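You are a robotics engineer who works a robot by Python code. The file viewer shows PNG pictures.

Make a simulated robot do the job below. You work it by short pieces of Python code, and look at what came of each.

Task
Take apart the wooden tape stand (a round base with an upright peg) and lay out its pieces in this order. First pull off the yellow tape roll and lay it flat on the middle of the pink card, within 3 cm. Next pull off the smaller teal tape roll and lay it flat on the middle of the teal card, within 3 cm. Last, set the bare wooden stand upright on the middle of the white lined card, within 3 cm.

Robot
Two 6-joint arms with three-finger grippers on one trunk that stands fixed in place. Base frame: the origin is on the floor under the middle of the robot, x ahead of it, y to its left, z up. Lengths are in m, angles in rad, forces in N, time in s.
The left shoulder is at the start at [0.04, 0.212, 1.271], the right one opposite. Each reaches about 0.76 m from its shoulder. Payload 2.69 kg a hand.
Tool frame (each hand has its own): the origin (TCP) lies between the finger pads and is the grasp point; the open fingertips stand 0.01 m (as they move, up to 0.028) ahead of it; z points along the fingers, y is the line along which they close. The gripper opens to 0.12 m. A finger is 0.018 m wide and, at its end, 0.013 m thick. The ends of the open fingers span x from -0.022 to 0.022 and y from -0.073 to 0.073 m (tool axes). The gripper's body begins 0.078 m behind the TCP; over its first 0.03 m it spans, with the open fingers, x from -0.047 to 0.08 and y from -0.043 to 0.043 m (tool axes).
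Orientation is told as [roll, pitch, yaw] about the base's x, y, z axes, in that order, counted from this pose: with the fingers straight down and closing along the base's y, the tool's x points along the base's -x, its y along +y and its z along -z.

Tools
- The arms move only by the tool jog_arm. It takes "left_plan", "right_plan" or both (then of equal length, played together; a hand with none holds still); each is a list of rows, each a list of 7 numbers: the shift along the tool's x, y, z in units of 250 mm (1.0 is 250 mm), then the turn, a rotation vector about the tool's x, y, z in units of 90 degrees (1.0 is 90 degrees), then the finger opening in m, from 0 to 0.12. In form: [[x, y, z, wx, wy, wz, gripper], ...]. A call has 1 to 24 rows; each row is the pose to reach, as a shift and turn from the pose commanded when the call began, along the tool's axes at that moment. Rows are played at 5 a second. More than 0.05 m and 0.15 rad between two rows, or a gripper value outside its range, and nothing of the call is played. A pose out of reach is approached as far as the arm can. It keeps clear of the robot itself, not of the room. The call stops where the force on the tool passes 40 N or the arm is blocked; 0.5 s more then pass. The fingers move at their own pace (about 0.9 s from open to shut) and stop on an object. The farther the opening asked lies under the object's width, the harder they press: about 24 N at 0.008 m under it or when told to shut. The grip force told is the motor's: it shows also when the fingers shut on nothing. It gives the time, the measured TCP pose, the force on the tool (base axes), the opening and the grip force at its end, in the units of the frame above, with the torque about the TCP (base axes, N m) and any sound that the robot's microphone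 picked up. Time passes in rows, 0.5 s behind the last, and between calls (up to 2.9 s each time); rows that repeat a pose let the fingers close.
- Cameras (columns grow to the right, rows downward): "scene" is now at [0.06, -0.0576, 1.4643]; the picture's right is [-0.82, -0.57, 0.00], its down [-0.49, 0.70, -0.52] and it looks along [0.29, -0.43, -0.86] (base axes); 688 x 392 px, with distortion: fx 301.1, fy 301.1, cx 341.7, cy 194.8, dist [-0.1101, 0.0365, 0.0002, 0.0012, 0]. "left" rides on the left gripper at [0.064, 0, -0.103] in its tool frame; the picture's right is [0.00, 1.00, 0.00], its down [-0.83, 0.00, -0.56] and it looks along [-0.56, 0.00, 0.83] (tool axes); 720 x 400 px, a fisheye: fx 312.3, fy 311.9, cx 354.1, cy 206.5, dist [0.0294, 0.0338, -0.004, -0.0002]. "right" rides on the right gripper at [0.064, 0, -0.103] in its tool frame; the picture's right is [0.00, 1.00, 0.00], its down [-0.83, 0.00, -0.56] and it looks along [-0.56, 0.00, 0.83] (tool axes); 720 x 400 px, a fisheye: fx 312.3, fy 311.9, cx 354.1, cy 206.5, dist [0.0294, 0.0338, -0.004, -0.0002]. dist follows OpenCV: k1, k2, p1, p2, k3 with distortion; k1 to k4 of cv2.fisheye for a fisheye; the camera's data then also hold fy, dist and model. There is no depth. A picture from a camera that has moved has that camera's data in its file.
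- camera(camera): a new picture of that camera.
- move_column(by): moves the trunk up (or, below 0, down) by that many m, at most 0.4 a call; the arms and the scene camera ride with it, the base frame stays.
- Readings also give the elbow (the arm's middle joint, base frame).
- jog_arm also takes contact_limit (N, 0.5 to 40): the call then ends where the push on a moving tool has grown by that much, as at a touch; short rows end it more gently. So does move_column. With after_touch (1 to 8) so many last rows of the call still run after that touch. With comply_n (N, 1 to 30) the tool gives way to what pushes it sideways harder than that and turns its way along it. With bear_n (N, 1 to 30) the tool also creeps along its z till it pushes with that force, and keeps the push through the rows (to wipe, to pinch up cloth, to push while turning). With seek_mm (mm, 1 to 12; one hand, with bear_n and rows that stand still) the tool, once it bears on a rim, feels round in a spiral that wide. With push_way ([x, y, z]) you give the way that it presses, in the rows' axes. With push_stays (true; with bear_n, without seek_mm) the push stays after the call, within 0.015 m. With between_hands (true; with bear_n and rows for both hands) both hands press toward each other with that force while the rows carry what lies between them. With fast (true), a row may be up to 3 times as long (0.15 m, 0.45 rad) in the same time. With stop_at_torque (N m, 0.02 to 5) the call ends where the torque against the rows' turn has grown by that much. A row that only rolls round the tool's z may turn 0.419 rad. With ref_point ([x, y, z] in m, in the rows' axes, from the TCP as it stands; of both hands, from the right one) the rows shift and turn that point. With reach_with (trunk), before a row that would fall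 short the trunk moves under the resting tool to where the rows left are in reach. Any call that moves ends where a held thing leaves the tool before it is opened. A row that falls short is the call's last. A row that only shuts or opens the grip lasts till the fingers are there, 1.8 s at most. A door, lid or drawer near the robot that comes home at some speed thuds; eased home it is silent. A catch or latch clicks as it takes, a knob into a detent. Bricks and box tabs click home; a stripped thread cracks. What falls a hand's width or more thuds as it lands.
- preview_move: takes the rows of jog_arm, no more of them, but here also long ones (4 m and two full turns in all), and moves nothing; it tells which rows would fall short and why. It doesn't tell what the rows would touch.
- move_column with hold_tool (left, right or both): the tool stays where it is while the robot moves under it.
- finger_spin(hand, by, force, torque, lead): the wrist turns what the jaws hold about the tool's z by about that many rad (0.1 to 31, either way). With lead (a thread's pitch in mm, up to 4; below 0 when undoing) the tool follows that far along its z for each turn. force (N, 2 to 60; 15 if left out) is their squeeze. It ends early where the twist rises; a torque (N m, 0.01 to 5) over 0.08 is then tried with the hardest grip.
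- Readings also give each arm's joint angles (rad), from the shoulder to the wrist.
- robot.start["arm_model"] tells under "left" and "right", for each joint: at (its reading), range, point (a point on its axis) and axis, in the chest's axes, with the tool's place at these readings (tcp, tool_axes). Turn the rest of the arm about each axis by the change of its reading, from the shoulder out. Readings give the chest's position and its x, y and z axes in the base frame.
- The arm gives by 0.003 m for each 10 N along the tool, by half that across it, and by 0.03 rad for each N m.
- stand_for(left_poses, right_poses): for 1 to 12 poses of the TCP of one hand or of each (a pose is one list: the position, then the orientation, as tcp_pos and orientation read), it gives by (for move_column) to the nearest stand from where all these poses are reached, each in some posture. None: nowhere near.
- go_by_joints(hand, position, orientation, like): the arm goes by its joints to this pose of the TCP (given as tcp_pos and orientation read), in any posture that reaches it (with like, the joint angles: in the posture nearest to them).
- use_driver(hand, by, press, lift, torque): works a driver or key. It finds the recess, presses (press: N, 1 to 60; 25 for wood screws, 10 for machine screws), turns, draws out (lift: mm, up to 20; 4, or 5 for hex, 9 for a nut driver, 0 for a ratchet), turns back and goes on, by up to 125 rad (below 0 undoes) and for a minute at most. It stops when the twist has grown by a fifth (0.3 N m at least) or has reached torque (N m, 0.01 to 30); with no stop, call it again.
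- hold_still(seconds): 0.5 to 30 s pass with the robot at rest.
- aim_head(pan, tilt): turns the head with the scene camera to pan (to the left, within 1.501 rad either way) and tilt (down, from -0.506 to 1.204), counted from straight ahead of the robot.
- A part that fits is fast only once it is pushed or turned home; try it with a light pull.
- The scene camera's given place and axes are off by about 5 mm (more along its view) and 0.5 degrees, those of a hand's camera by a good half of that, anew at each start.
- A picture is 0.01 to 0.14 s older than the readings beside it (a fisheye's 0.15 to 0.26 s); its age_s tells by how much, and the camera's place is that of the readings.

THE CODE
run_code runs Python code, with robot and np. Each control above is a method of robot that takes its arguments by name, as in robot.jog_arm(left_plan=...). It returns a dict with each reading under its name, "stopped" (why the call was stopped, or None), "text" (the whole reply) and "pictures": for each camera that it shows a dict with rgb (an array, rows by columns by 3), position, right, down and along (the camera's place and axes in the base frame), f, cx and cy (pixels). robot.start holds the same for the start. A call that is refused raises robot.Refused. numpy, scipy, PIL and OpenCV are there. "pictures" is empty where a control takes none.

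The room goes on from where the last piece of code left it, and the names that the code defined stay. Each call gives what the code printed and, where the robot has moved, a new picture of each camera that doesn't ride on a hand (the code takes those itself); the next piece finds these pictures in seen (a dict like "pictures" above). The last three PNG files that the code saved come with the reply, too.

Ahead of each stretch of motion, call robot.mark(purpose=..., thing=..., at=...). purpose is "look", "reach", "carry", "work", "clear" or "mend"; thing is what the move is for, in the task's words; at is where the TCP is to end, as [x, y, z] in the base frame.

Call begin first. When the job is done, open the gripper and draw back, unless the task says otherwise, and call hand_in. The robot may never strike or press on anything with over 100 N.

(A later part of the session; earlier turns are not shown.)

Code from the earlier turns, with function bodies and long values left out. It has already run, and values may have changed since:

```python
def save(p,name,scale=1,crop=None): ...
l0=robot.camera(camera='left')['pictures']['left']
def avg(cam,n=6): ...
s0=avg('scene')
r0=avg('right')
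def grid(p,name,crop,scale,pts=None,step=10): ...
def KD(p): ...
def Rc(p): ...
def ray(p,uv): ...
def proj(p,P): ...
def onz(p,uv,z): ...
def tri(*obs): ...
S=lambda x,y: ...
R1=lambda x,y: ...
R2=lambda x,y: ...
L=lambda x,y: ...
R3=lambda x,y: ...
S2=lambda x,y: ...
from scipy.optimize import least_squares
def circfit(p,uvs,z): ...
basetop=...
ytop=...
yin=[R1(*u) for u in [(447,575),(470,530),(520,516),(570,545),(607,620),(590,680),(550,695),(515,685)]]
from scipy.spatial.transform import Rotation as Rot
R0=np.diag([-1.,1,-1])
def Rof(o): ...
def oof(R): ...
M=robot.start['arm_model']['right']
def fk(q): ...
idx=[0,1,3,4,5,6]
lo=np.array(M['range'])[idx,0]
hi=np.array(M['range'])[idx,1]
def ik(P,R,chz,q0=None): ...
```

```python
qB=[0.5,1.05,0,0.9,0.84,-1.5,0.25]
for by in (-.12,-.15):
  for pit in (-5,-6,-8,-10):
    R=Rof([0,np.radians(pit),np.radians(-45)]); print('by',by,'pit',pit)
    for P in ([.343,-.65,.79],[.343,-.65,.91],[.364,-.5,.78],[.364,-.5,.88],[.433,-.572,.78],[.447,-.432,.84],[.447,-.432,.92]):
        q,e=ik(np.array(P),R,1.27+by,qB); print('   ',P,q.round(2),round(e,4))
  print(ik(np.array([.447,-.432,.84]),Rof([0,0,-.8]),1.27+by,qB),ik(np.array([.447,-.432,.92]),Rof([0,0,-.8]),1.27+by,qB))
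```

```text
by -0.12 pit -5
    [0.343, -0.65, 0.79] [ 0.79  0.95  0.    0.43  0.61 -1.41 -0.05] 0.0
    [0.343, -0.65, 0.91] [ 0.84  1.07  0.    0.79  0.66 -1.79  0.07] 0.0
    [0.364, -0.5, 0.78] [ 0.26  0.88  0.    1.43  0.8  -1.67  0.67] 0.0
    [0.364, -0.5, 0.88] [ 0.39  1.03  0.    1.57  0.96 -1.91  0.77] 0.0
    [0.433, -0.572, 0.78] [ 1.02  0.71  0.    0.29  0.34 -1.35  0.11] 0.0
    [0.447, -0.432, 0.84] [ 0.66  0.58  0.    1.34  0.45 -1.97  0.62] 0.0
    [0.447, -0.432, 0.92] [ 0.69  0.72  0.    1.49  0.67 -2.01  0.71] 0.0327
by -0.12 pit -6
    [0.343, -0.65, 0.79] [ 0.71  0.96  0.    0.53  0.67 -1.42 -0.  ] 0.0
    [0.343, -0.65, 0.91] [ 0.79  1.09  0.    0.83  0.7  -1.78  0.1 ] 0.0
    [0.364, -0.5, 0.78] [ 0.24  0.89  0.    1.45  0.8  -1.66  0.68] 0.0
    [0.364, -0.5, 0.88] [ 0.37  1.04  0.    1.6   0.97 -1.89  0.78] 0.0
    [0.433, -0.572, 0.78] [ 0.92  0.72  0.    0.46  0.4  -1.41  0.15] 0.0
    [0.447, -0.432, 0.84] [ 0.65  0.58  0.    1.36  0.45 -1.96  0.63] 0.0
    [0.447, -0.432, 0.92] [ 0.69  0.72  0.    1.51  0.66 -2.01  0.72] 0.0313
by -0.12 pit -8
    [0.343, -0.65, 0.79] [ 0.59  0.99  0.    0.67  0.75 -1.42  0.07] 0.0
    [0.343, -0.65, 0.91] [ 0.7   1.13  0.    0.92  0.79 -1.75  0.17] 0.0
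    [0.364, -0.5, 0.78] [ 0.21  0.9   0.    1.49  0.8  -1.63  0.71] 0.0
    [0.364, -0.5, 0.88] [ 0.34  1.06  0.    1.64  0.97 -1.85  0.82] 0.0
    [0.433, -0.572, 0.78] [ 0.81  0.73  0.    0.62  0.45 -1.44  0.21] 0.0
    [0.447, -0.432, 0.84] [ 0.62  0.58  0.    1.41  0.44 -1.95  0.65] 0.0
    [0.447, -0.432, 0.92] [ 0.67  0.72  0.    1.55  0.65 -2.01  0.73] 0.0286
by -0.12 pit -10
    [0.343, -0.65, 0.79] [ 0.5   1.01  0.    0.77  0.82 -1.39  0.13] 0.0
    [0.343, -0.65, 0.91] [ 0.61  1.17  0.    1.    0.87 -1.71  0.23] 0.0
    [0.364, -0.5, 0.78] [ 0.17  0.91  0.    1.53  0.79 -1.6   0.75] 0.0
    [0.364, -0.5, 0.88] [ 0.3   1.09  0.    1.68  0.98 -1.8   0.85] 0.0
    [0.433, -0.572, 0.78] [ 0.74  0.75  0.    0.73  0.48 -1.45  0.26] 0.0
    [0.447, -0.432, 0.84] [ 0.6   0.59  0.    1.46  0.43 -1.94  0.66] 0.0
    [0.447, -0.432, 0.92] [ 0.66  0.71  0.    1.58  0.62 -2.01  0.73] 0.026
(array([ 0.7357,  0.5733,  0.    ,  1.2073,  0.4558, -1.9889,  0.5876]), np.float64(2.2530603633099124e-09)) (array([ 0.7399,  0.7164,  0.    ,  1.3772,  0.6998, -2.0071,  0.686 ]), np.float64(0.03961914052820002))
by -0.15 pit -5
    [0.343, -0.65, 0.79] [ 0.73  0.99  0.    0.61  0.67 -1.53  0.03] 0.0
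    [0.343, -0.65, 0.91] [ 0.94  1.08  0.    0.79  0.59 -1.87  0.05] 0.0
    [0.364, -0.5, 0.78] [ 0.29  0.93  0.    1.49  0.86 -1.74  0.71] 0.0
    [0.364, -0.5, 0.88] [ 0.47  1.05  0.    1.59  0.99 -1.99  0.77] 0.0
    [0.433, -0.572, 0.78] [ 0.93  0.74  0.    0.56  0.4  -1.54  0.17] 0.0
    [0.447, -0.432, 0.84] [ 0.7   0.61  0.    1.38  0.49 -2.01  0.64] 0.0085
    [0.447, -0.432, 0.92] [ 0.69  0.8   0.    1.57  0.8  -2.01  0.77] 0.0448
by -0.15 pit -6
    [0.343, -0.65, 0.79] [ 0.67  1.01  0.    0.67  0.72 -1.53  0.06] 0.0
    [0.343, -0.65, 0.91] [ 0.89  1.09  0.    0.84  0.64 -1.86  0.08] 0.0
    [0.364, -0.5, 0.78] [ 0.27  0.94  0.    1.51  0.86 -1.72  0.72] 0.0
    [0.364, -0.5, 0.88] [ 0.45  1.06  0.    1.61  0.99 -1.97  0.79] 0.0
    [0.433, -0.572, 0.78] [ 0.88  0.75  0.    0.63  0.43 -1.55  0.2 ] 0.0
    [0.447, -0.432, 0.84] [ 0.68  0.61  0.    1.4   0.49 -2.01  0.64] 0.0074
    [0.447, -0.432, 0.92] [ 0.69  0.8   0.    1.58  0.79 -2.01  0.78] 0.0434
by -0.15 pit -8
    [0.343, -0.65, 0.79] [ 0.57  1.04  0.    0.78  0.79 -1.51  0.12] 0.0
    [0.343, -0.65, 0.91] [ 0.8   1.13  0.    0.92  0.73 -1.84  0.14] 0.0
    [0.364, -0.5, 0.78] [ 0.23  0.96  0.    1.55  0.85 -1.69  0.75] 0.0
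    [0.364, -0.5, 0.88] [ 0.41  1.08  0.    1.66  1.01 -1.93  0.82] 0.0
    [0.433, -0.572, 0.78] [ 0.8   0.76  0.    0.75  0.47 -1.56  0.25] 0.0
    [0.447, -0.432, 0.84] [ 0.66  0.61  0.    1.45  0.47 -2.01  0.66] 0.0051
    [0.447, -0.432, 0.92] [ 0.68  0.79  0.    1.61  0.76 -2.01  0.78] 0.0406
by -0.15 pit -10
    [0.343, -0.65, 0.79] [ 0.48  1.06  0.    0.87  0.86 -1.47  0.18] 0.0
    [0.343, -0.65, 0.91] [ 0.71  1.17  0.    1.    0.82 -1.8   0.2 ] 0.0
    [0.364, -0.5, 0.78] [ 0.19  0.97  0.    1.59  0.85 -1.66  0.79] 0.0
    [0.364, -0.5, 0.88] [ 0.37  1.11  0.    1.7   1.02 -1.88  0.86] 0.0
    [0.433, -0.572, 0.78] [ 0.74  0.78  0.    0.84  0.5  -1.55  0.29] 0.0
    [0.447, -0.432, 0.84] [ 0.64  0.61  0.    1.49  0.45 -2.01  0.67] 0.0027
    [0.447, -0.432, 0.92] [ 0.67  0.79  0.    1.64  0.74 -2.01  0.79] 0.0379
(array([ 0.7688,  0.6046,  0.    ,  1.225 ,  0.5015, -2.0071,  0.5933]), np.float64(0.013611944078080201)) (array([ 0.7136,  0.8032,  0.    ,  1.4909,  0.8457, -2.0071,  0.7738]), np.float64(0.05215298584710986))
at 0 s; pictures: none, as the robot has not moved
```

```python
O=[0,np.radians(-7),np.radians(-45)]; RG=Rof(O)
Ph=np.array([.341,-.648,1.035])
qh,e=ik(Ph,RG,1.27,qB); print(qh,e)
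path=[fk(np.array(M['at'])*(1-t)+qh*t)[0]+[0,0,1.27] for t in np.linspace(0,1,6)]; print(np.array(path))
assert e<1e-4 and min(p[2] for p in path)>0.95
robot.mark(purpose='reach',thing='yellow tape roll',at=[.343,-.65,.805])
last=robot.go_by_joints(hand='right',position=Ph.tolist(),orientation=O,like=qh.tolist()); print(last['text'])
r1=avg('right'); save(r1,'r.png',2)
```

```text
[ 0.7265  1.1242  0.      0.9115  0.7746 -1.7837  0.1557] 2.1399396582119566e-10
[[ 0.2878 -0.396   1.0438]
 [ 0.3457 -0.4809  1.0748]
 [ 0.3658 -0.5617  1.0966]
 [ 0.3608 -0.623   1.0954]
 [ 0.348  -0.653   1.0709]
 [ 0.3403 -0.647   1.035 ]]
t: 2.0
left_tcp_pos: [0.5523, 0.2127, 1.0431]
left_orientation: [-0.001, 0.001, 0.002]
left_contact_force: [-0.3, -0.6, 0.6]
left_moment: [0.0, -0.02, 0.01]
left_gripper_width: 0.1198
left_grasp_force: 0.1
left_joint angles: [1.196, 0.0, 0.0, 0.803, 0.0, -1.998, 0.002]
left_elbow: [0.3241, 0.2117, 1.1898]
right_tcp_pos: [0.3413, -0.648, 1.0342]
right_orientation: [-0.003, -0.124, -0.782]
right_contact_force: [-0.3, 0.8, 0.0]
right_moment: [-0.04, 0.01, -0.04]
right_gripper_width: 0.1199
right_grasp_force: 0.1
right_joint angles: [0.733, 1.119, 0.0, 0.902, 0.764, -1.778, 0.147]
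right_elbow: [0.1492, -0.4776, 1.1951]
trunk travel left (down, up): [-0.398, 0.1]
chest position: [0.0007, -0.0011, 1.2706]
chest axes: [[1.0, 0.0001, -0.0002], [-0.0001, 1.0, 0.0002], [0.0002, -0.0002, 1.0]]
head pan, tilt: [-0.965, 1.026]
at 2 s; pictures: scene, r.png
```

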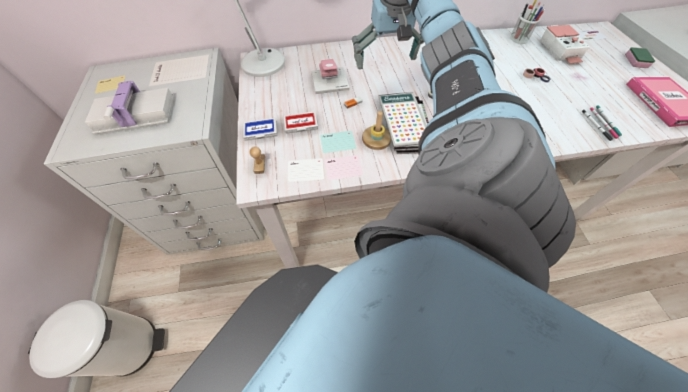

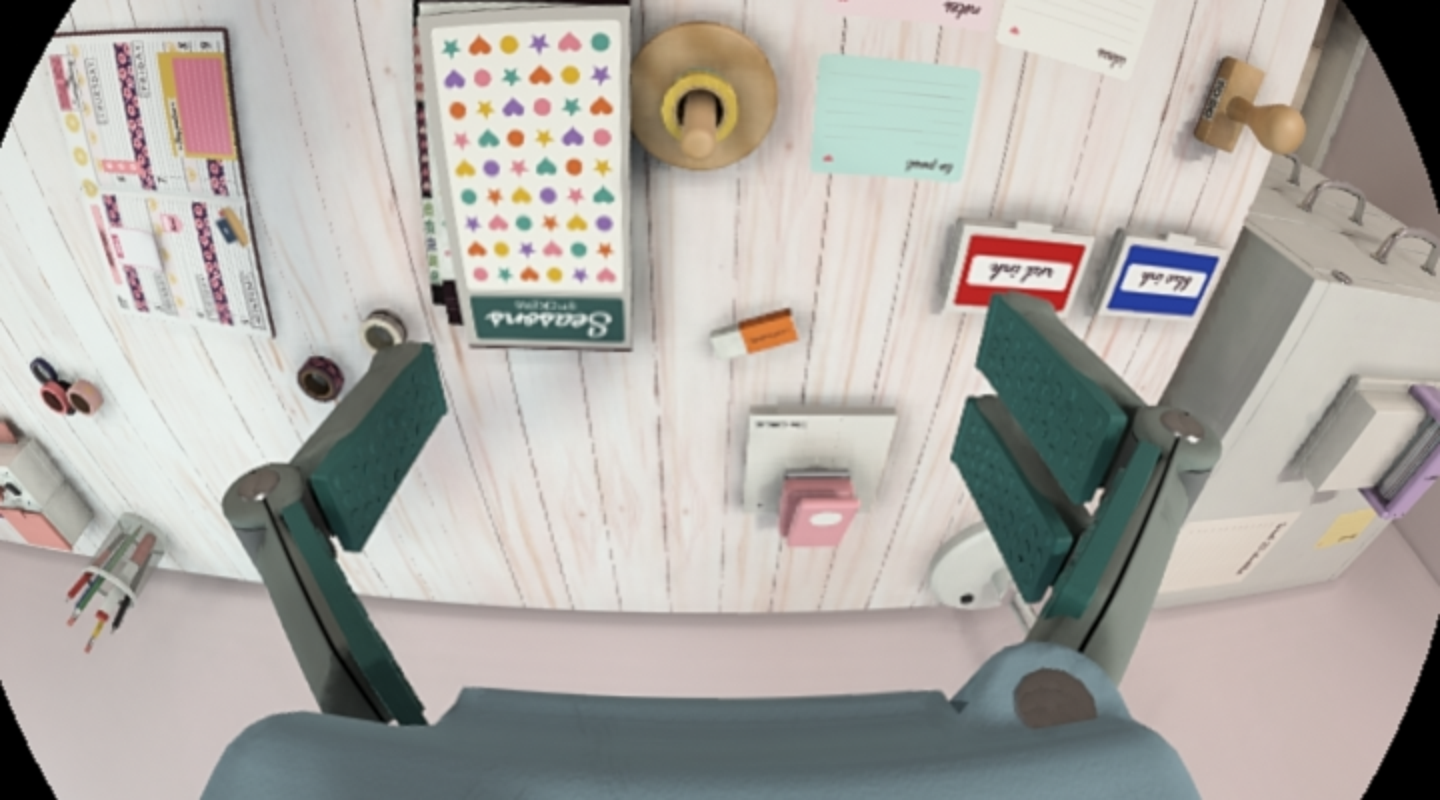

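```python
s1=avg('scene')
grid(r1,'r.png',(280,0,430,100),9)
grid(r1,'r2.png',(400,0,630,170),6)
print({k:v for k,v in r1.items() if k!='rgb'})
```

```text
{'position': array([ 0.288 , -0.5917,  1.1308]), 'right': array([ 0.7018,  0.7123, -0.0033]), 'down': array([ 0.5403, -0.5292,  0.6542]), 'along': array([ 0.4643, -0.4608, -0.7564]), 'f': 312.3, 'cx': 354.1, 'cy': 206.5, 'fy': 311.9, 'dist': array([ 0.0294,  0.0338, -0.004 , -0.0002]), 'model': 'fisheye', 'age_s': 0.203}
at 2 s; pictures: r.png, r2.png
```

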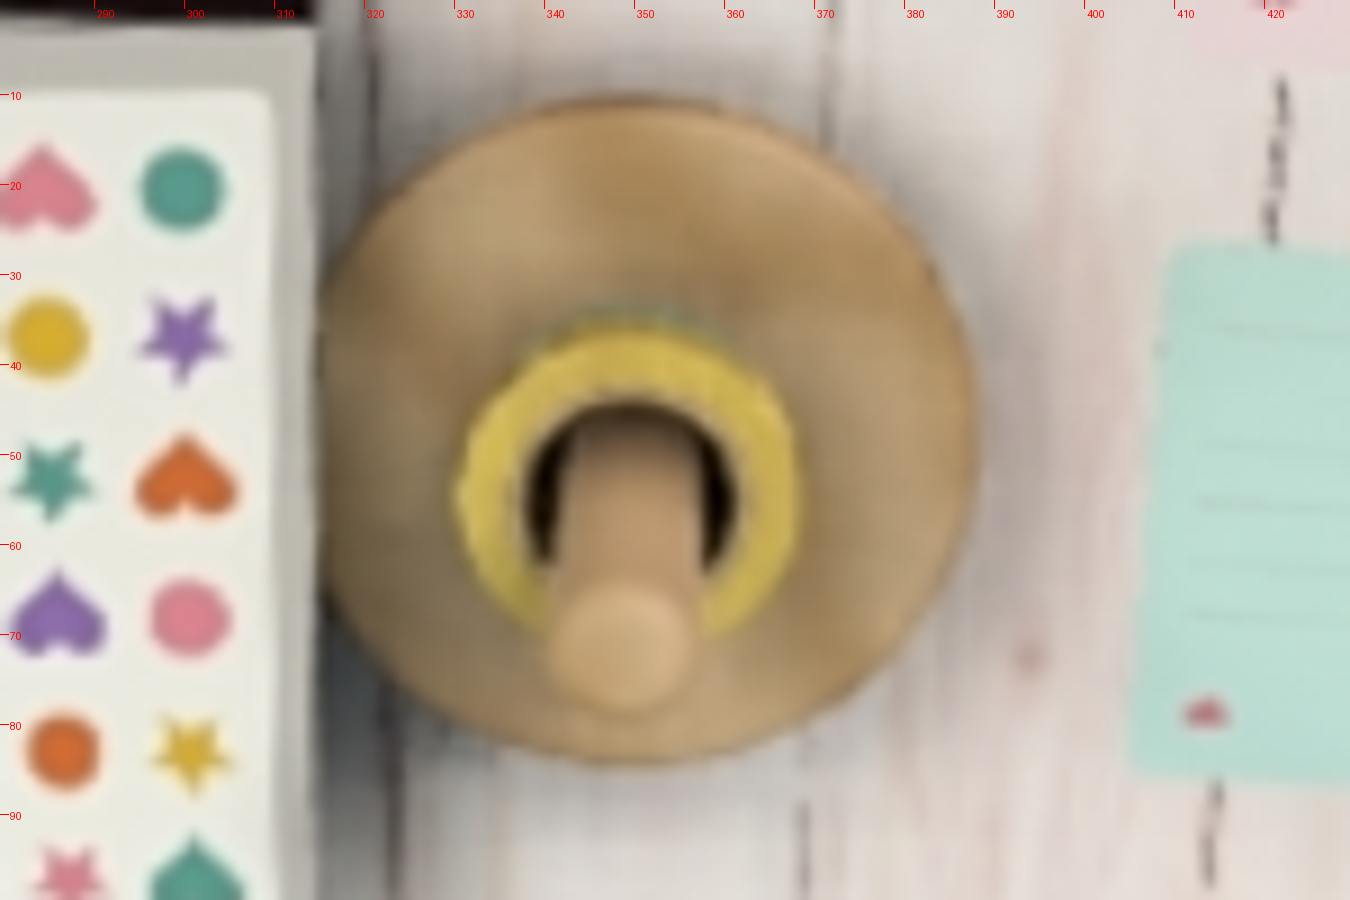

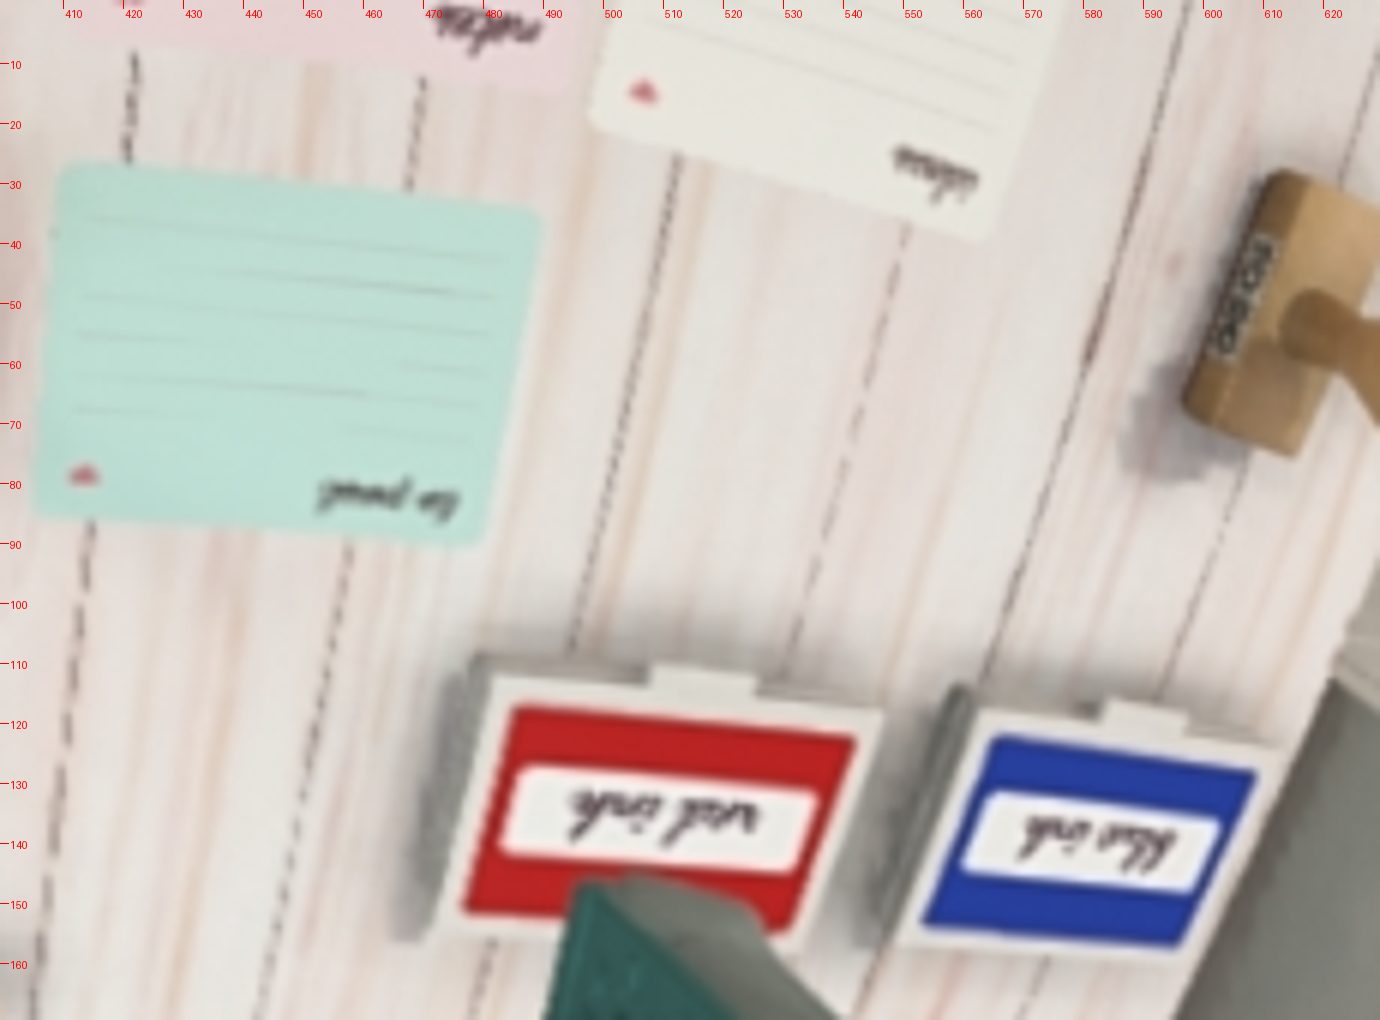

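```python
A1=lambda x,y:(280+x/9-.5,y/9-.5); A2=lambda x,y:(400+x/6-.5,y/6-.5); R4=lambda x,y:(40+x/6-.5,y/6-.5)
PP={'whiteheart':(R2(640,628),A2(644,93)),'tealheart':(R2(98,603),A1(1206,714)),'knot':(R1(862,870),A1(1029,658)),
'tealc':(R2(201,397),A2(59,157)),'tealc2':(R2(517,656),A2(546,210)),'tealc3':(R2(355,831),A2(480,549)),
'pegtop':(R1(260,800),A1(621,648)),'yel':(R1(527,604),A1(629,498)),'stick':(R1(427,114),A1(182,189)),'stick2':(R1(113,674),A1(62,752) ),
'stick3':(R1(254,409),A1(190,619)),
'b1':(R3(482,680),A2(1259,771)),'b2':(R3(368,754),A2(1180,949)),'b3':(R3(257,533),A2(994,734)),'b4':(R3(148,617),A2(919,927))}
del PP['stick2']
for k,(a,b) in PP.items(): print(k,*tri((r0,a),(r1,b)))
bt1=[A1(*u) for u in [(630,100),(800,140),(930,270),(982,430),(940,600),(800,730),(640,767),(480,735),(360,630),(370,220),(480,135)]]
yt1=[A1(*u) for u in [(453,500),(490,400),(630,330),(760,390),(803,500),(770,595),(730,640),(520,630),(475,580)]]
for z in (0.755,0.76,0.765): print('base',z,circfit(r0,basetop,z),circfit(r1,bt1,z))
for z in (0.785,0.79,0.795): print('y',z,circfit(r0,ytop,z),circfit(r1,yt1,z))
```

```text
whiteheart [ 0.4366 -0.4801  0.7453] [0.56, 0.68]
tealheart [ 0.4262 -0.6231  0.7458] [0.75, 0.93]
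knot [ 0.4038 -0.6364  0.7434] [0.74, 0.92]
tealc [ 0.3717 -0.5831  0.7452] [1.05, 1.3]
tealc2 [ 0.4433 -0.5117  0.7468] [0.6, 0.74]
tealc3 [ 0.499  -0.5656  0.7425] [0.48, 0.59]
pegtop [ 0.3425 -0.6526  0.8521] [0.74, 1.0]
yel [ 0.3421 -0.6523  0.7884] [0.85, 1.09]
stick [ 0.2779 -0.6656  0.767 ] [1.03, 1.3]
stick3 [ 0.3161 -0.7075  0.7661] [0.88, 1.12]
b1 [ 0.6781 -0.4206  0.7613] [0.43, 0.5]
b2 [ 0.7182 -0.4592  0.7607] [0.28, 0.32]
b3 [ 0.6136 -0.4849  0.7616] [0.41, 0.48]
b4 [ 0.6552 -0.524   0.7588] [0.31, 0.36]
base 0.755 (array([ 0.3446, -0.6531]), np.float64(0.0446), np.float64(0.0004)) (array([ 0.3417, -0.653 ]), np.float64(0.0453), np.float64(0.0004))
base 0.76 (array([ 0.3431, -0.6498]), np.float64(0.0441), np.float64(0.0004)) (array([ 0.341 , -0.6522]), np.float64(0.0447), np.float64(0.0003))
base 0.765 (array([ 0.3416, -0.6465]), np.float64(0.0435), np.float64(0.0004)) (array([ 0.3403, -0.6513]), np.float64(0.0441), np.float64(0.0003))
y 0.785 (array([ 0.3449, -0.6555]), np.float64(0.0197), np.float64(0.0007)) (array([ 0.3419, -0.6537]), np.float64(0.0212), np.float64(0.0002))
y 0.79 (array([ 0.3432, -0.652 ]), np.float64(0.0195), np.float64(0.0007)) (array([ 0.3411, -0.6528]), np.float64(0.0208), np.float64(0.0002))
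y 0.795 (array([ 0.3416, -0.6484]), np.float64(0.0192), np.float64(0.0007)) (array([ 0.3404, -0.6519]), np.float64(0.0205), np.float64(0.0002))
at 2 s; pictures: none, as the robot has not moved
```

```python
robot.mark(purpose='reach',thing='yellow tape roll',at=[.341,-.651,.803])
last=robot.move_column(by=-0.125); print(last['text'])
r2=avg('right'); save(r2,'r.png',2); grid(r2,'r2.png',(270,10,440,170),7)
```

```text
t: 4.1
left_tcp_pos: [0.552, 0.2114, 0.9205]
left_orientation: [-0.001, 0.001, 0.002]
left_contact_force: [-0.1, -0.3, 0.2]
left_moment: [0.01, 0.02, 0.0]
left_gripper_width: 0.1198
left_grasp_force: 0.1
left_joint angles: [1.199, 0.0, 0.0, 0.805, 0.0, -2.004, 0.002]
left_elbow: [0.3214, 0.2112, 1.0647]
right_tcp_pos: [0.3405, -0.648, 0.9116]
right_orientation: [-0.004, -0.125, -0.783]
right_contact_force: [-0.4, -0.1, -0.3]
right_moment: [0.03, -0.02, 0.02]
right_gripper_width: 0.1199
right_grasp_force: 0.1
right_joint angles: [0.728, 1.124, 0.0, 0.915, 0.77, -1.784, 0.155]
right_elbow: [0.1428, -0.4773, 1.071]
trunk travel left (down, up): [-0.273, 0.225]
chest position: [-0.0003, -0.0003, 1.1464]
chest axes: [[1.0, 0.0, 0.0], [0.0, 1.0, 0.0002], [0.0, -0.0002, 1.0]]
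head pan, tilt: [-0.965, 1.026]
at 4 s; pictures: scene, r.png, r2.png
```

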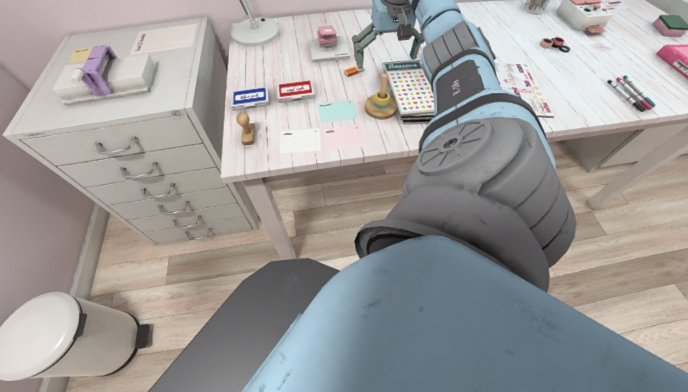

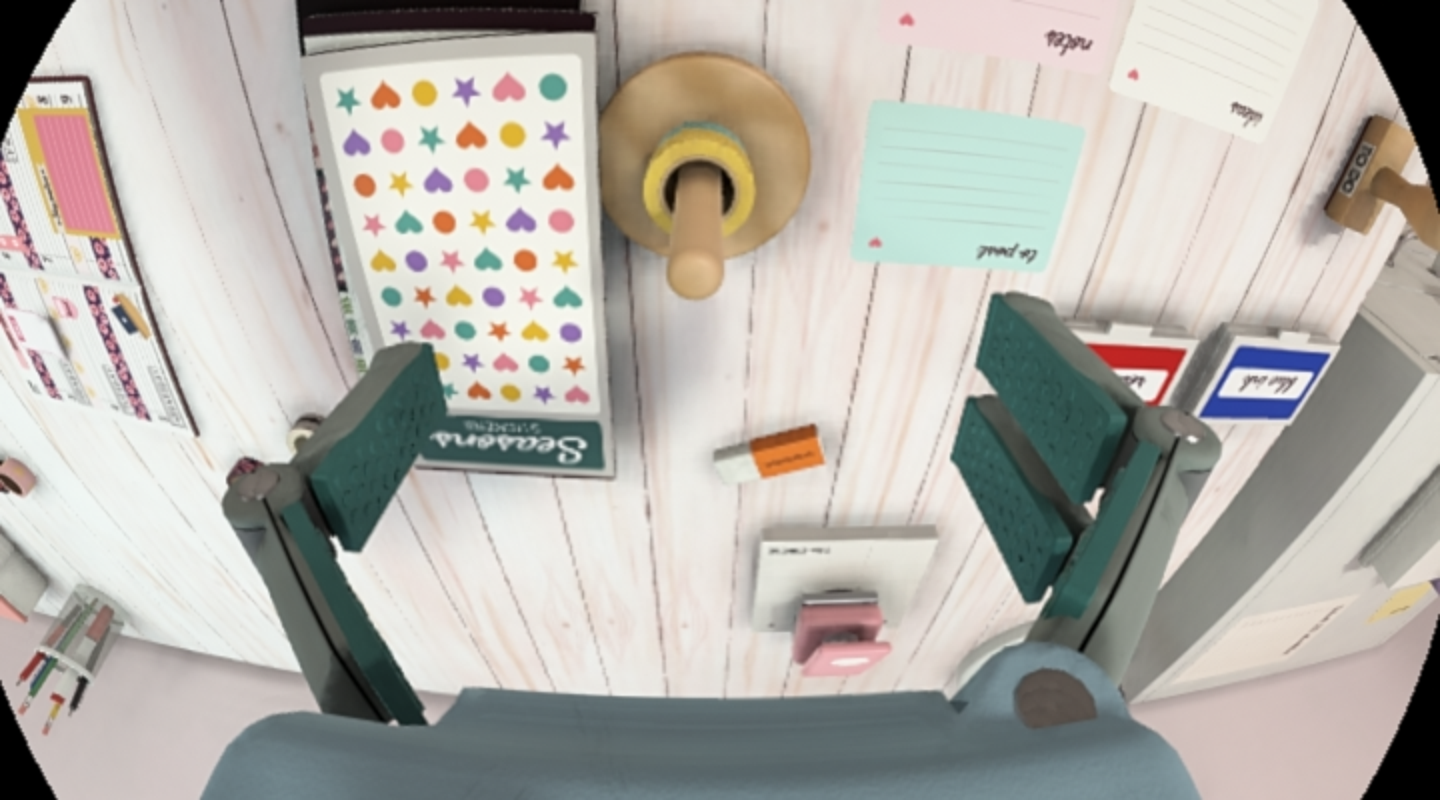

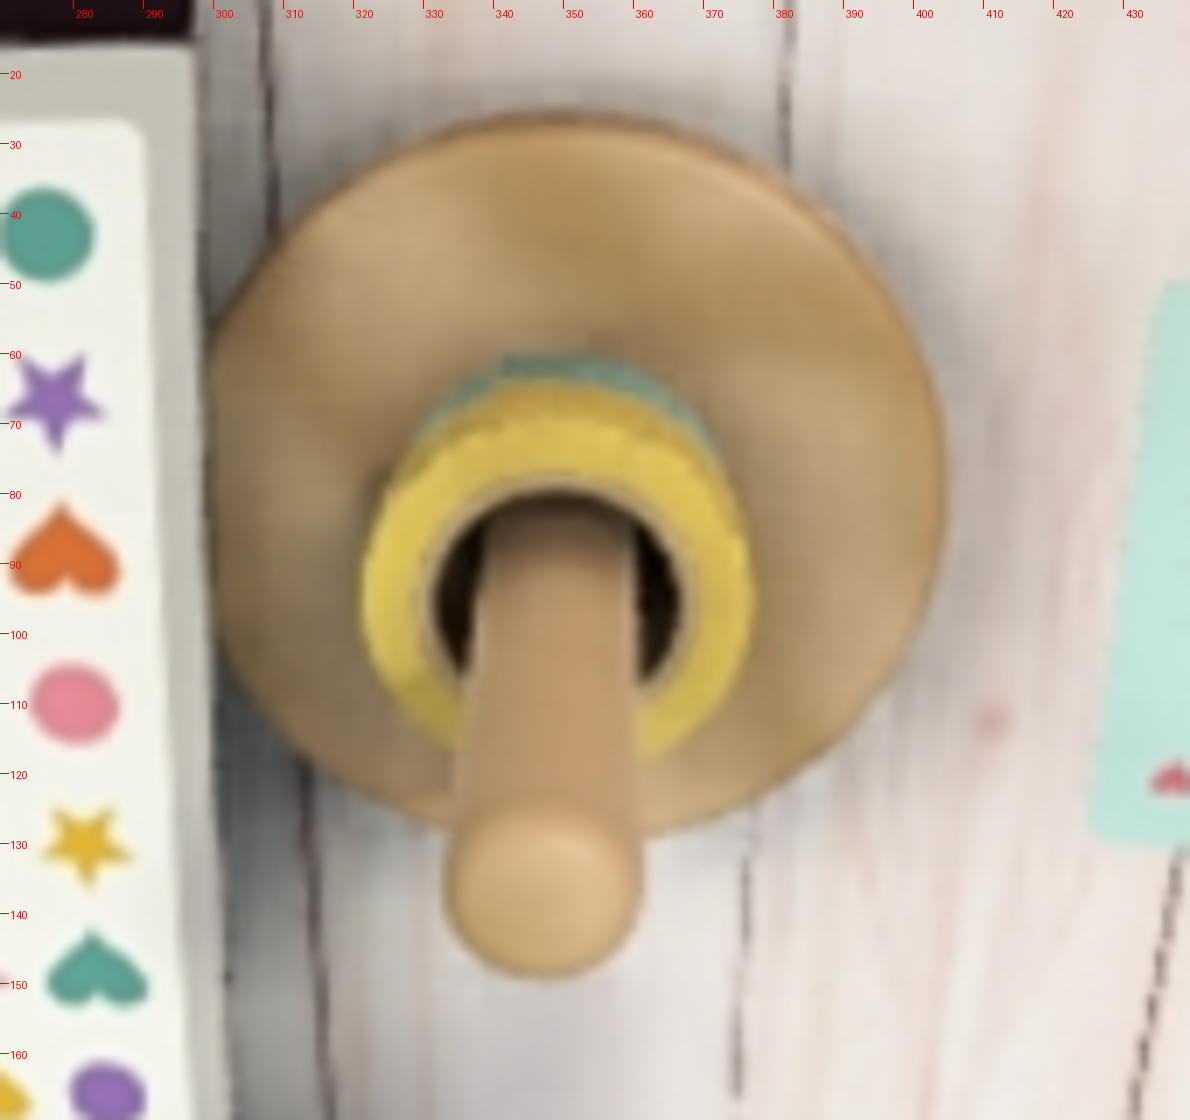

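```python
grid(r2,'a.png',(140,160,240,290),8); grid(r2,'b.png',(460,135,580,310),6); grid(r2,'c.png',(420,0,680,220),5)
```

```text
at 4 s; pictures: a.png, b.png, c.png
```

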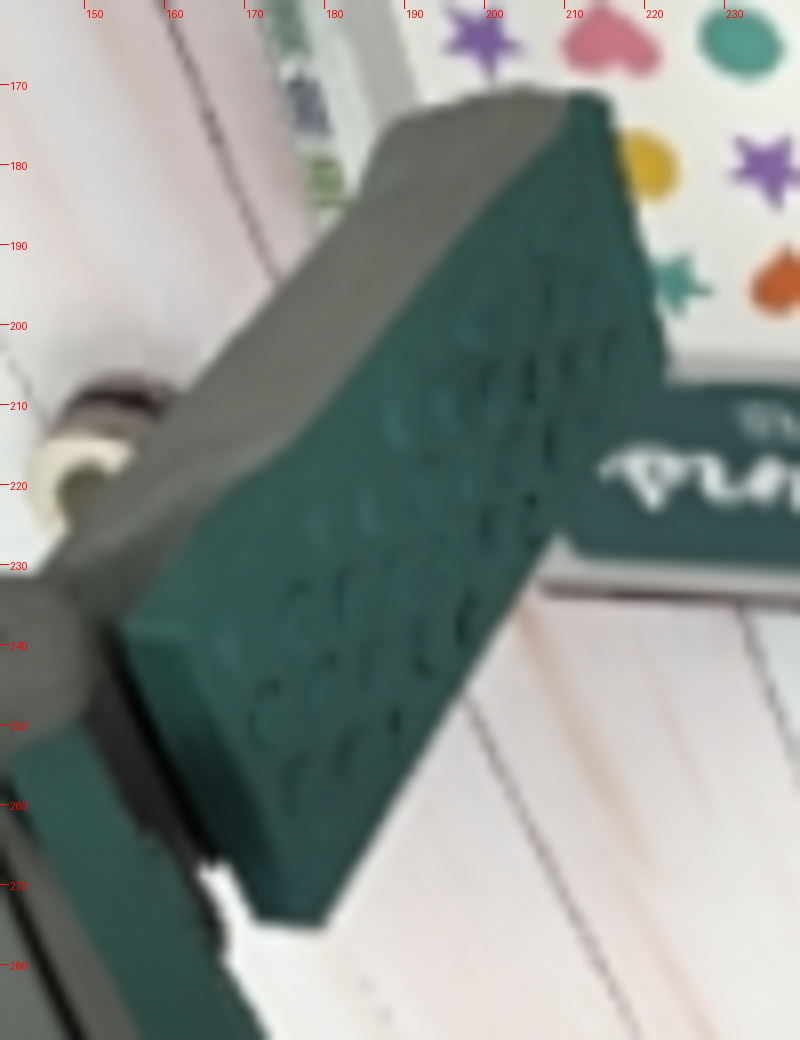

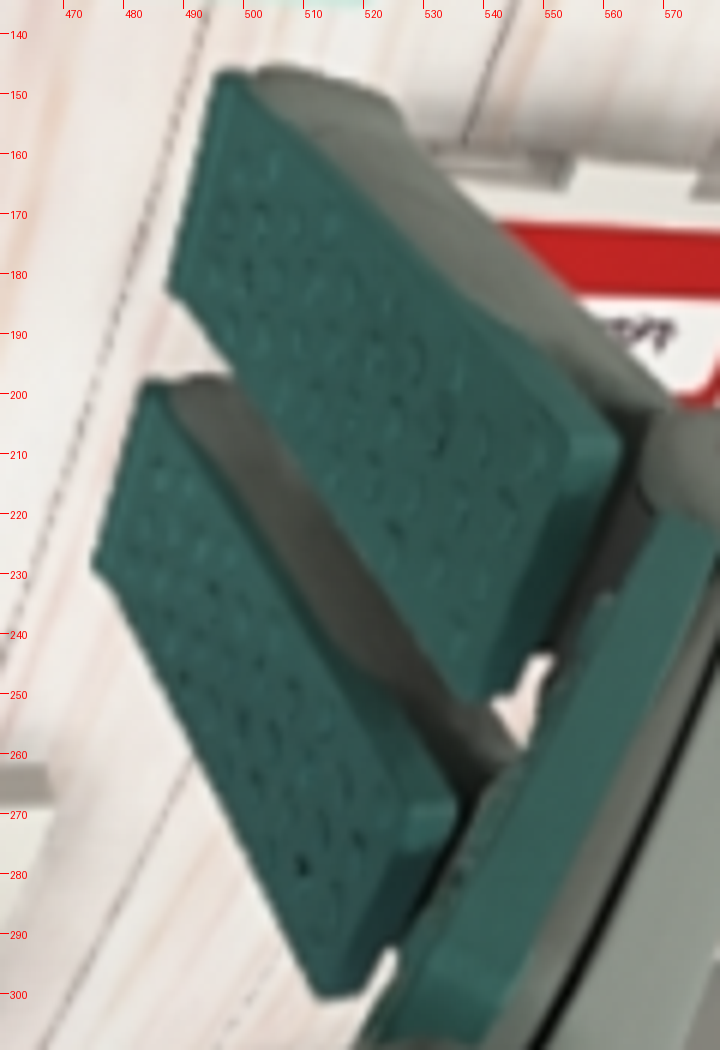

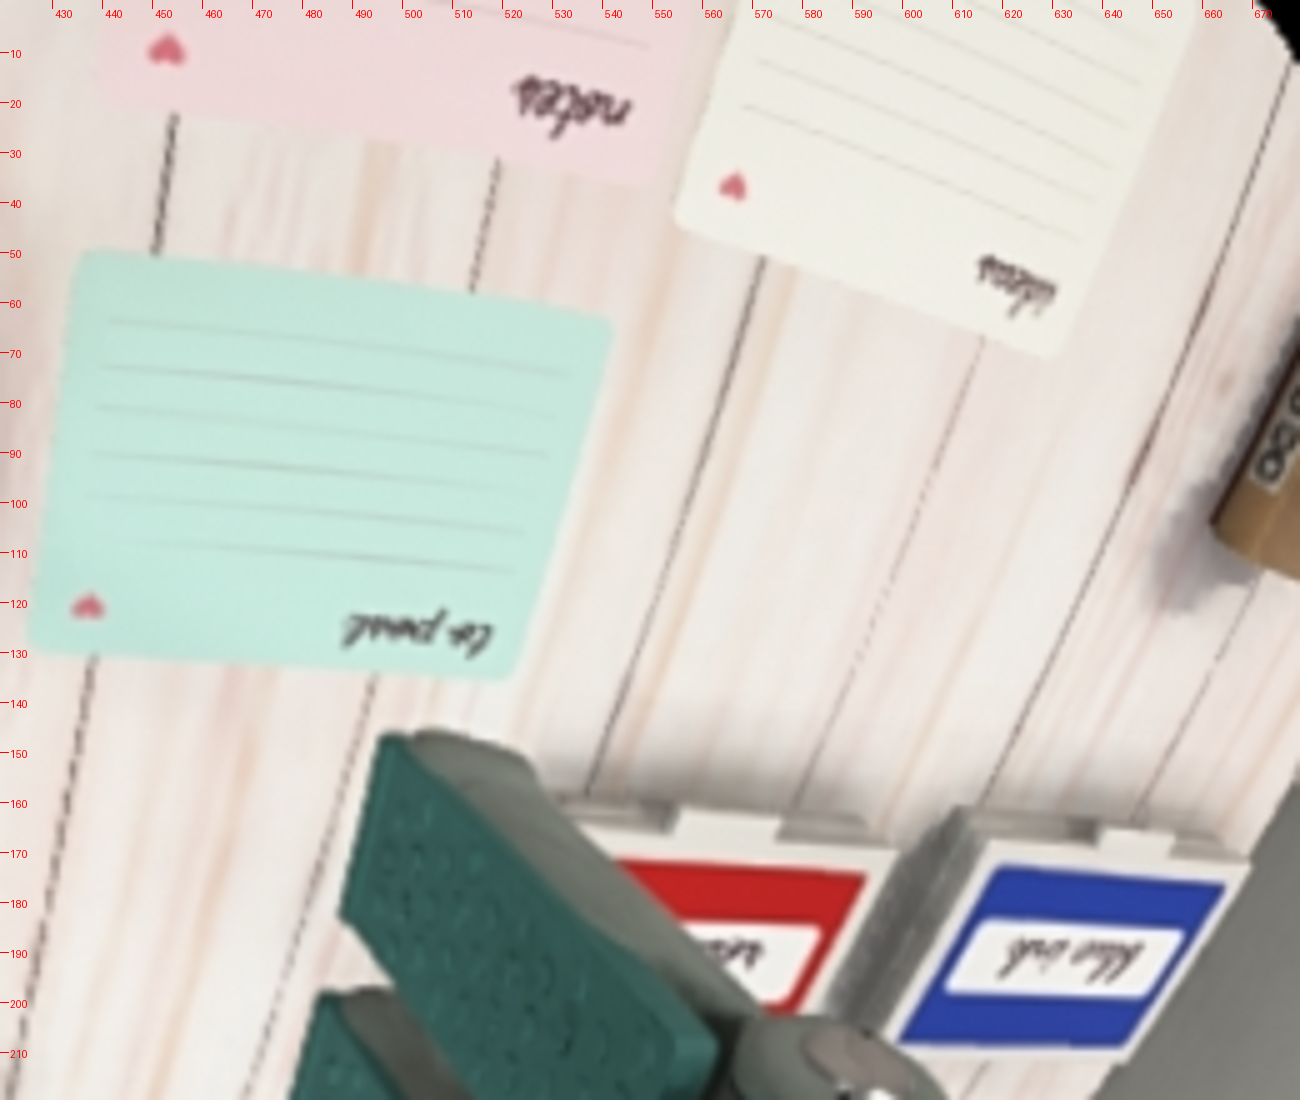

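```python
B1=lambda x,y:(270+x/7-.5,10+y/7-.5); B2=lambda x,y:(420+x/5-.5,y/5-.5)
Fa=lambda x,y:(140+x/8-.5,160+y/8-.5); Fb=lambda x,y:(460+x/6-.5,135+y/6-.5)
P3={'whiteheart':B2(734,187),'tealheart':B2(88,607),'knot':B1(990,721),'tealc':B2(79,245),'tealc2':B2(616,319),'tealc3':B2(511,684),
'yel':B1(557,602),'stick':B1(47,234),'stick3':B1(74,704),'b1':B2(1228,885),'b2':B2(1124,1048),'b3':B2(998,864),'b4':B2(896,1044)}
tcp2=np.array(last['right_tcp_pos']); Rt2=Rof(last['right_orientation'])
fing=[([.009,-.06,.01],Fa(610,90)),([-.009,-.06,.01],Fa(672,372)),([.022,.06,.01],Fb(214,68)),([.004,.06,.01],Fb(165,292)),([-.004,.06,.01],Fb(140,378)),([-.022,.06,.01],Fb(90,568))]
for X,u in fing:
    d=Rt2.T@ray(r2,u); c=Rt2.T@(r2['position']-tcp2); print(proj(r2,tcp2+Rt2@X)[0]-u, c+d*(X[1]-c[1])/d[1])
def corr(p,x):
    R=Rc(p); q=dict(p); q['position']=p['position']+R@x[:3]; R=R@Rot.from_rotvec(x[3:6]).as_matrix()
    q['right'],q['down'],q['along']=R.T; return q
keys=list(P3); desk=['whiteheart','tealheart','knot','tealc','tealc2','tealc3']
def res(x,usef):
    cs=[corr(corr(p,x[:6]),x[6+6*i:12+6*i]) for i,p in enumerate((r0,r1,r2))]; out=[x[:3]/.003,x[3:6]/.005,x[6:24]/np.tile([.0005]*3+[.001]*3,3)]
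    for k in keys:
        ob=list(zip(cs,(*PP[k],P3[k]))); X,_=tri(*ob)
        for c,u in ob: out.append((proj(c,X)[0]-u)/.4)
        if k in desk: out.append([(X[2]-x[24])/.001])
    if usef:
        c=corr(r2,x[:6])
        for X,u in fing: out.append((proj(c,tcp2+Rt2@(np.array(X)+[0,0,x[25]]))[0]-u)/1.5)
    out.append([x[25]/.0007])
    return np.concatenate(out)
for usef in (0,1):
    x0=np.zeros(26);x0[24]=.746
    s=least_squares(res,x0,args=(usef,),x_scale=.001); xc=s.x[:6]; print(usef,s.cost,xc,s.x[24:],np.sqrt(np.diag(np.linalg.inv(s.jac.T@s.jac)))[[0,1,2,3,4,5,24]])
    cs=[corr(corr(p,xc),s.x[6+6*i:12+6*i]) for i,p in enumerate((r0,r1,r2))]
    for k in ('yel','stick','stick3'): print(k,*tri(*zip(cs,(*PP[k],P3[k]))))
    print('peg',*tri(*zip(cs,(*PP['pegtop'],B1(544,892)))))
```

```text
[-5.619  -8.1656] [ 0.0032 -0.06    0.0135]
[-4.781  -8.3511] [-0.0153 -0.06    0.0126]
[ -1.1177 -10.7173] [0.0185 0.06   0.007 ]
[-1.3326 -9.7552] [0.0011 0.06   0.0065]
[-0.9065 -8.4284] [-0.0066  0.06    0.0071]
[-0.8415 -7.9298] [-0.0244  0.06    0.0069]
0 11.631731585887268 [-0.0019 -0.004  -0.0035 -0.0026 -0.0015  0.0016] [0.7543 0.    ] [0.0017 0.0023 0.0026 0.0029 0.0035 0.0038 0.0036]
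yel [ 0.3361 -0.6495  0.7968] [0.15, 0.07, 0.26]
stick [ 0.2734 -0.6627  0.7748] [0.04, 0.16, 0.26]
stick3 [ 0.3105 -0.7037  0.7747] [0.05, 0.07, 0.06]
peg [ 0.3361 -0.6495  0.8596] [0.4, 0.31, 0.32]
1 12.347003093967999 [-0.0014 -0.0041 -0.0026 -0.0019 -0.0012 -0.0001] [ 0.753 -0.   ] [0.0005 0.0006 0.0009 0.0028 0.0023 0.0023 0.0018]
yel [ 0.3368 -0.6495  0.7957] [0.14, 0.07, 0.27]
stick [ 0.2739 -0.6628  0.7737] [0.03, 0.16, 0.25]
stick3 [ 0.3112 -0.7037  0.7736] [0.04, 0.07, 0.06]
peg [ 0.3368 -0.6494  0.8585] [0.4, 0.29, 0.35]
at 4 s; pictures: none, as the robot has not moved
```

```python
c0,c1,c2=cs; ZD=0.753
bt2=[B1(*u) for u in [(560,122),(750,160),(890,290),(948,480),(900,660),(780,780),(660,835),(440,828),(300,758),(225,660),(215,335),(330,190)]]
yt2=[B1(*u) for u in [(360,595),(395,490),(470,435),(560,416),(660,442),(730,515),(756,600),(725,700),(660,757),(445,742),(385,680)]]
yi2=[B1(*u) for u in [(432,600),(465,525),(557,488),(650,522),(683,600),(655,675),(455,665)]]
for z in (0.76,0.763,0.766): print('base',z,circfit(c0,basetop,z),circfit(c2,bt2,z))
for z in (0.793,0.795,0.797): print('y',z,circfit(c0,ytop,z),circfit(c2,yt2,z),circfit(c2,yi2,z))
def circ(c,r,z,n=72):
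    a=np.linspace(0,2*np.pi,n); return np.c_[c[0]+r*np.cos(a),c[1]+r*np.sin(a),np.full(n,z)]
C=np.array([.3368,-.6495])
mod=np.vstack([circ(C,.0445,.753,150),circ(C,.0445,.765,150),circ(C,.0185,.765),circ(C,.0205,.78),circ(C,.0205,.795),circ(C,.0075,.859,30)])
grid(c0,'a.png',(110,70,230,170),10,proj(c0,mod)); grid(c2,'b.png',(290,20,420,160),8,proj(c2,mod))
cards={}
for k,c in {'pink':[(452,88),(795,380),(582,598),(262,325)],'teal':[(201,397),(517,656),(355,831),(52,596)],'white':[(811,434),(1083,720),(860,882),(585,622)]}.items():
    P=np.array([onz(c0,R2(*u),ZD) for u in c]); cards[k]=P.mean(0); print(k,P.mean(0),np.linalg.norm(P-np.roll(P,1,0),axis=1))
for u in (B1(197,60),B1(207,400),B1(213,650),B1(225,1000)):
    X=onz(c2,u,.774); print('stack edge',X,(X[:2]-C)@RG[:2,1],(X[:2]-C)@RG[:2,0])
```

```text
base 0.76 (array([ 0.3389, -0.6525]), np.float64(0.0442), np.float64(0.0004)) (array([ 0.3378, -0.6508]), np.float64(0.0449), np.float64(0.0004))
base 0.763 (array([ 0.3379, -0.6505]), np.float64(0.0438), np.float64(0.0004)) (array([ 0.3371, -0.65  ]), np.float64(0.0444), np.float64(0.0004))
base 0.766 (array([ 0.337 , -0.6485]), np.float64(0.0435), np.float64(0.0004)) (array([ 0.3364, -0.6493]), np.float64(0.0438), np.float64(0.0004))
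y 0.793 (array([ 0.3379, -0.6525]), np.float64(0.0193), np.float64(0.0007)) (array([ 0.3379, -0.6504]), np.float64(0.0202), np.float64(0.0002)) (array([ 0.3379, -0.6504]), np.float64(0.0128), np.float64(0.0001))
y 0.795 (array([ 0.3373, -0.651 ]), np.float64(0.0192), np.float64(0.0007)) (array([ 0.3374, -0.6498]), np.float64(0.02), np.float64(0.0002)) (array([ 0.3374, -0.6499]), np.float64(0.0126), np.float64(0.0001))
y 0.797 (array([ 0.3366, -0.6496]), np.float64(0.0191), np.float64(0.0007)) (array([ 0.3369, -0.6493]), np.float64(0.0198), np.float64(0.0002)) (array([ 0.3369, -0.6493]), np.float64(0.0125), np.float64(0.0001))
pink [ 0.3586 -0.5024  0.753 ] [0.073  0.0994 0.0766 0.0996]
teal [ 0.4274 -0.5731  0.753 ] [0.0735 0.0991 0.0733 0.1004]
white [ 0.4417 -0.4339  0.753 ] [0.0743 0.0985 0.0748 0.0998]
stack edge [ 0.2738 -0.6382  0.774 ] -0.03655549335921789 0.052115664510564604
stack edge [ 0.2989 -0.6651  0.774 ] -0.03789135198010587 0.015652998599320955
stack edge [ 0.3186 -0.6871  0.774 ] -0.039445997830192966 -0.013638970881244633
stack edge [ 0.35   -0.7221  0.774 ] -0.04201943812789741 -0.060215996610059656
at 4 s; pictures: a.png, b.png
```

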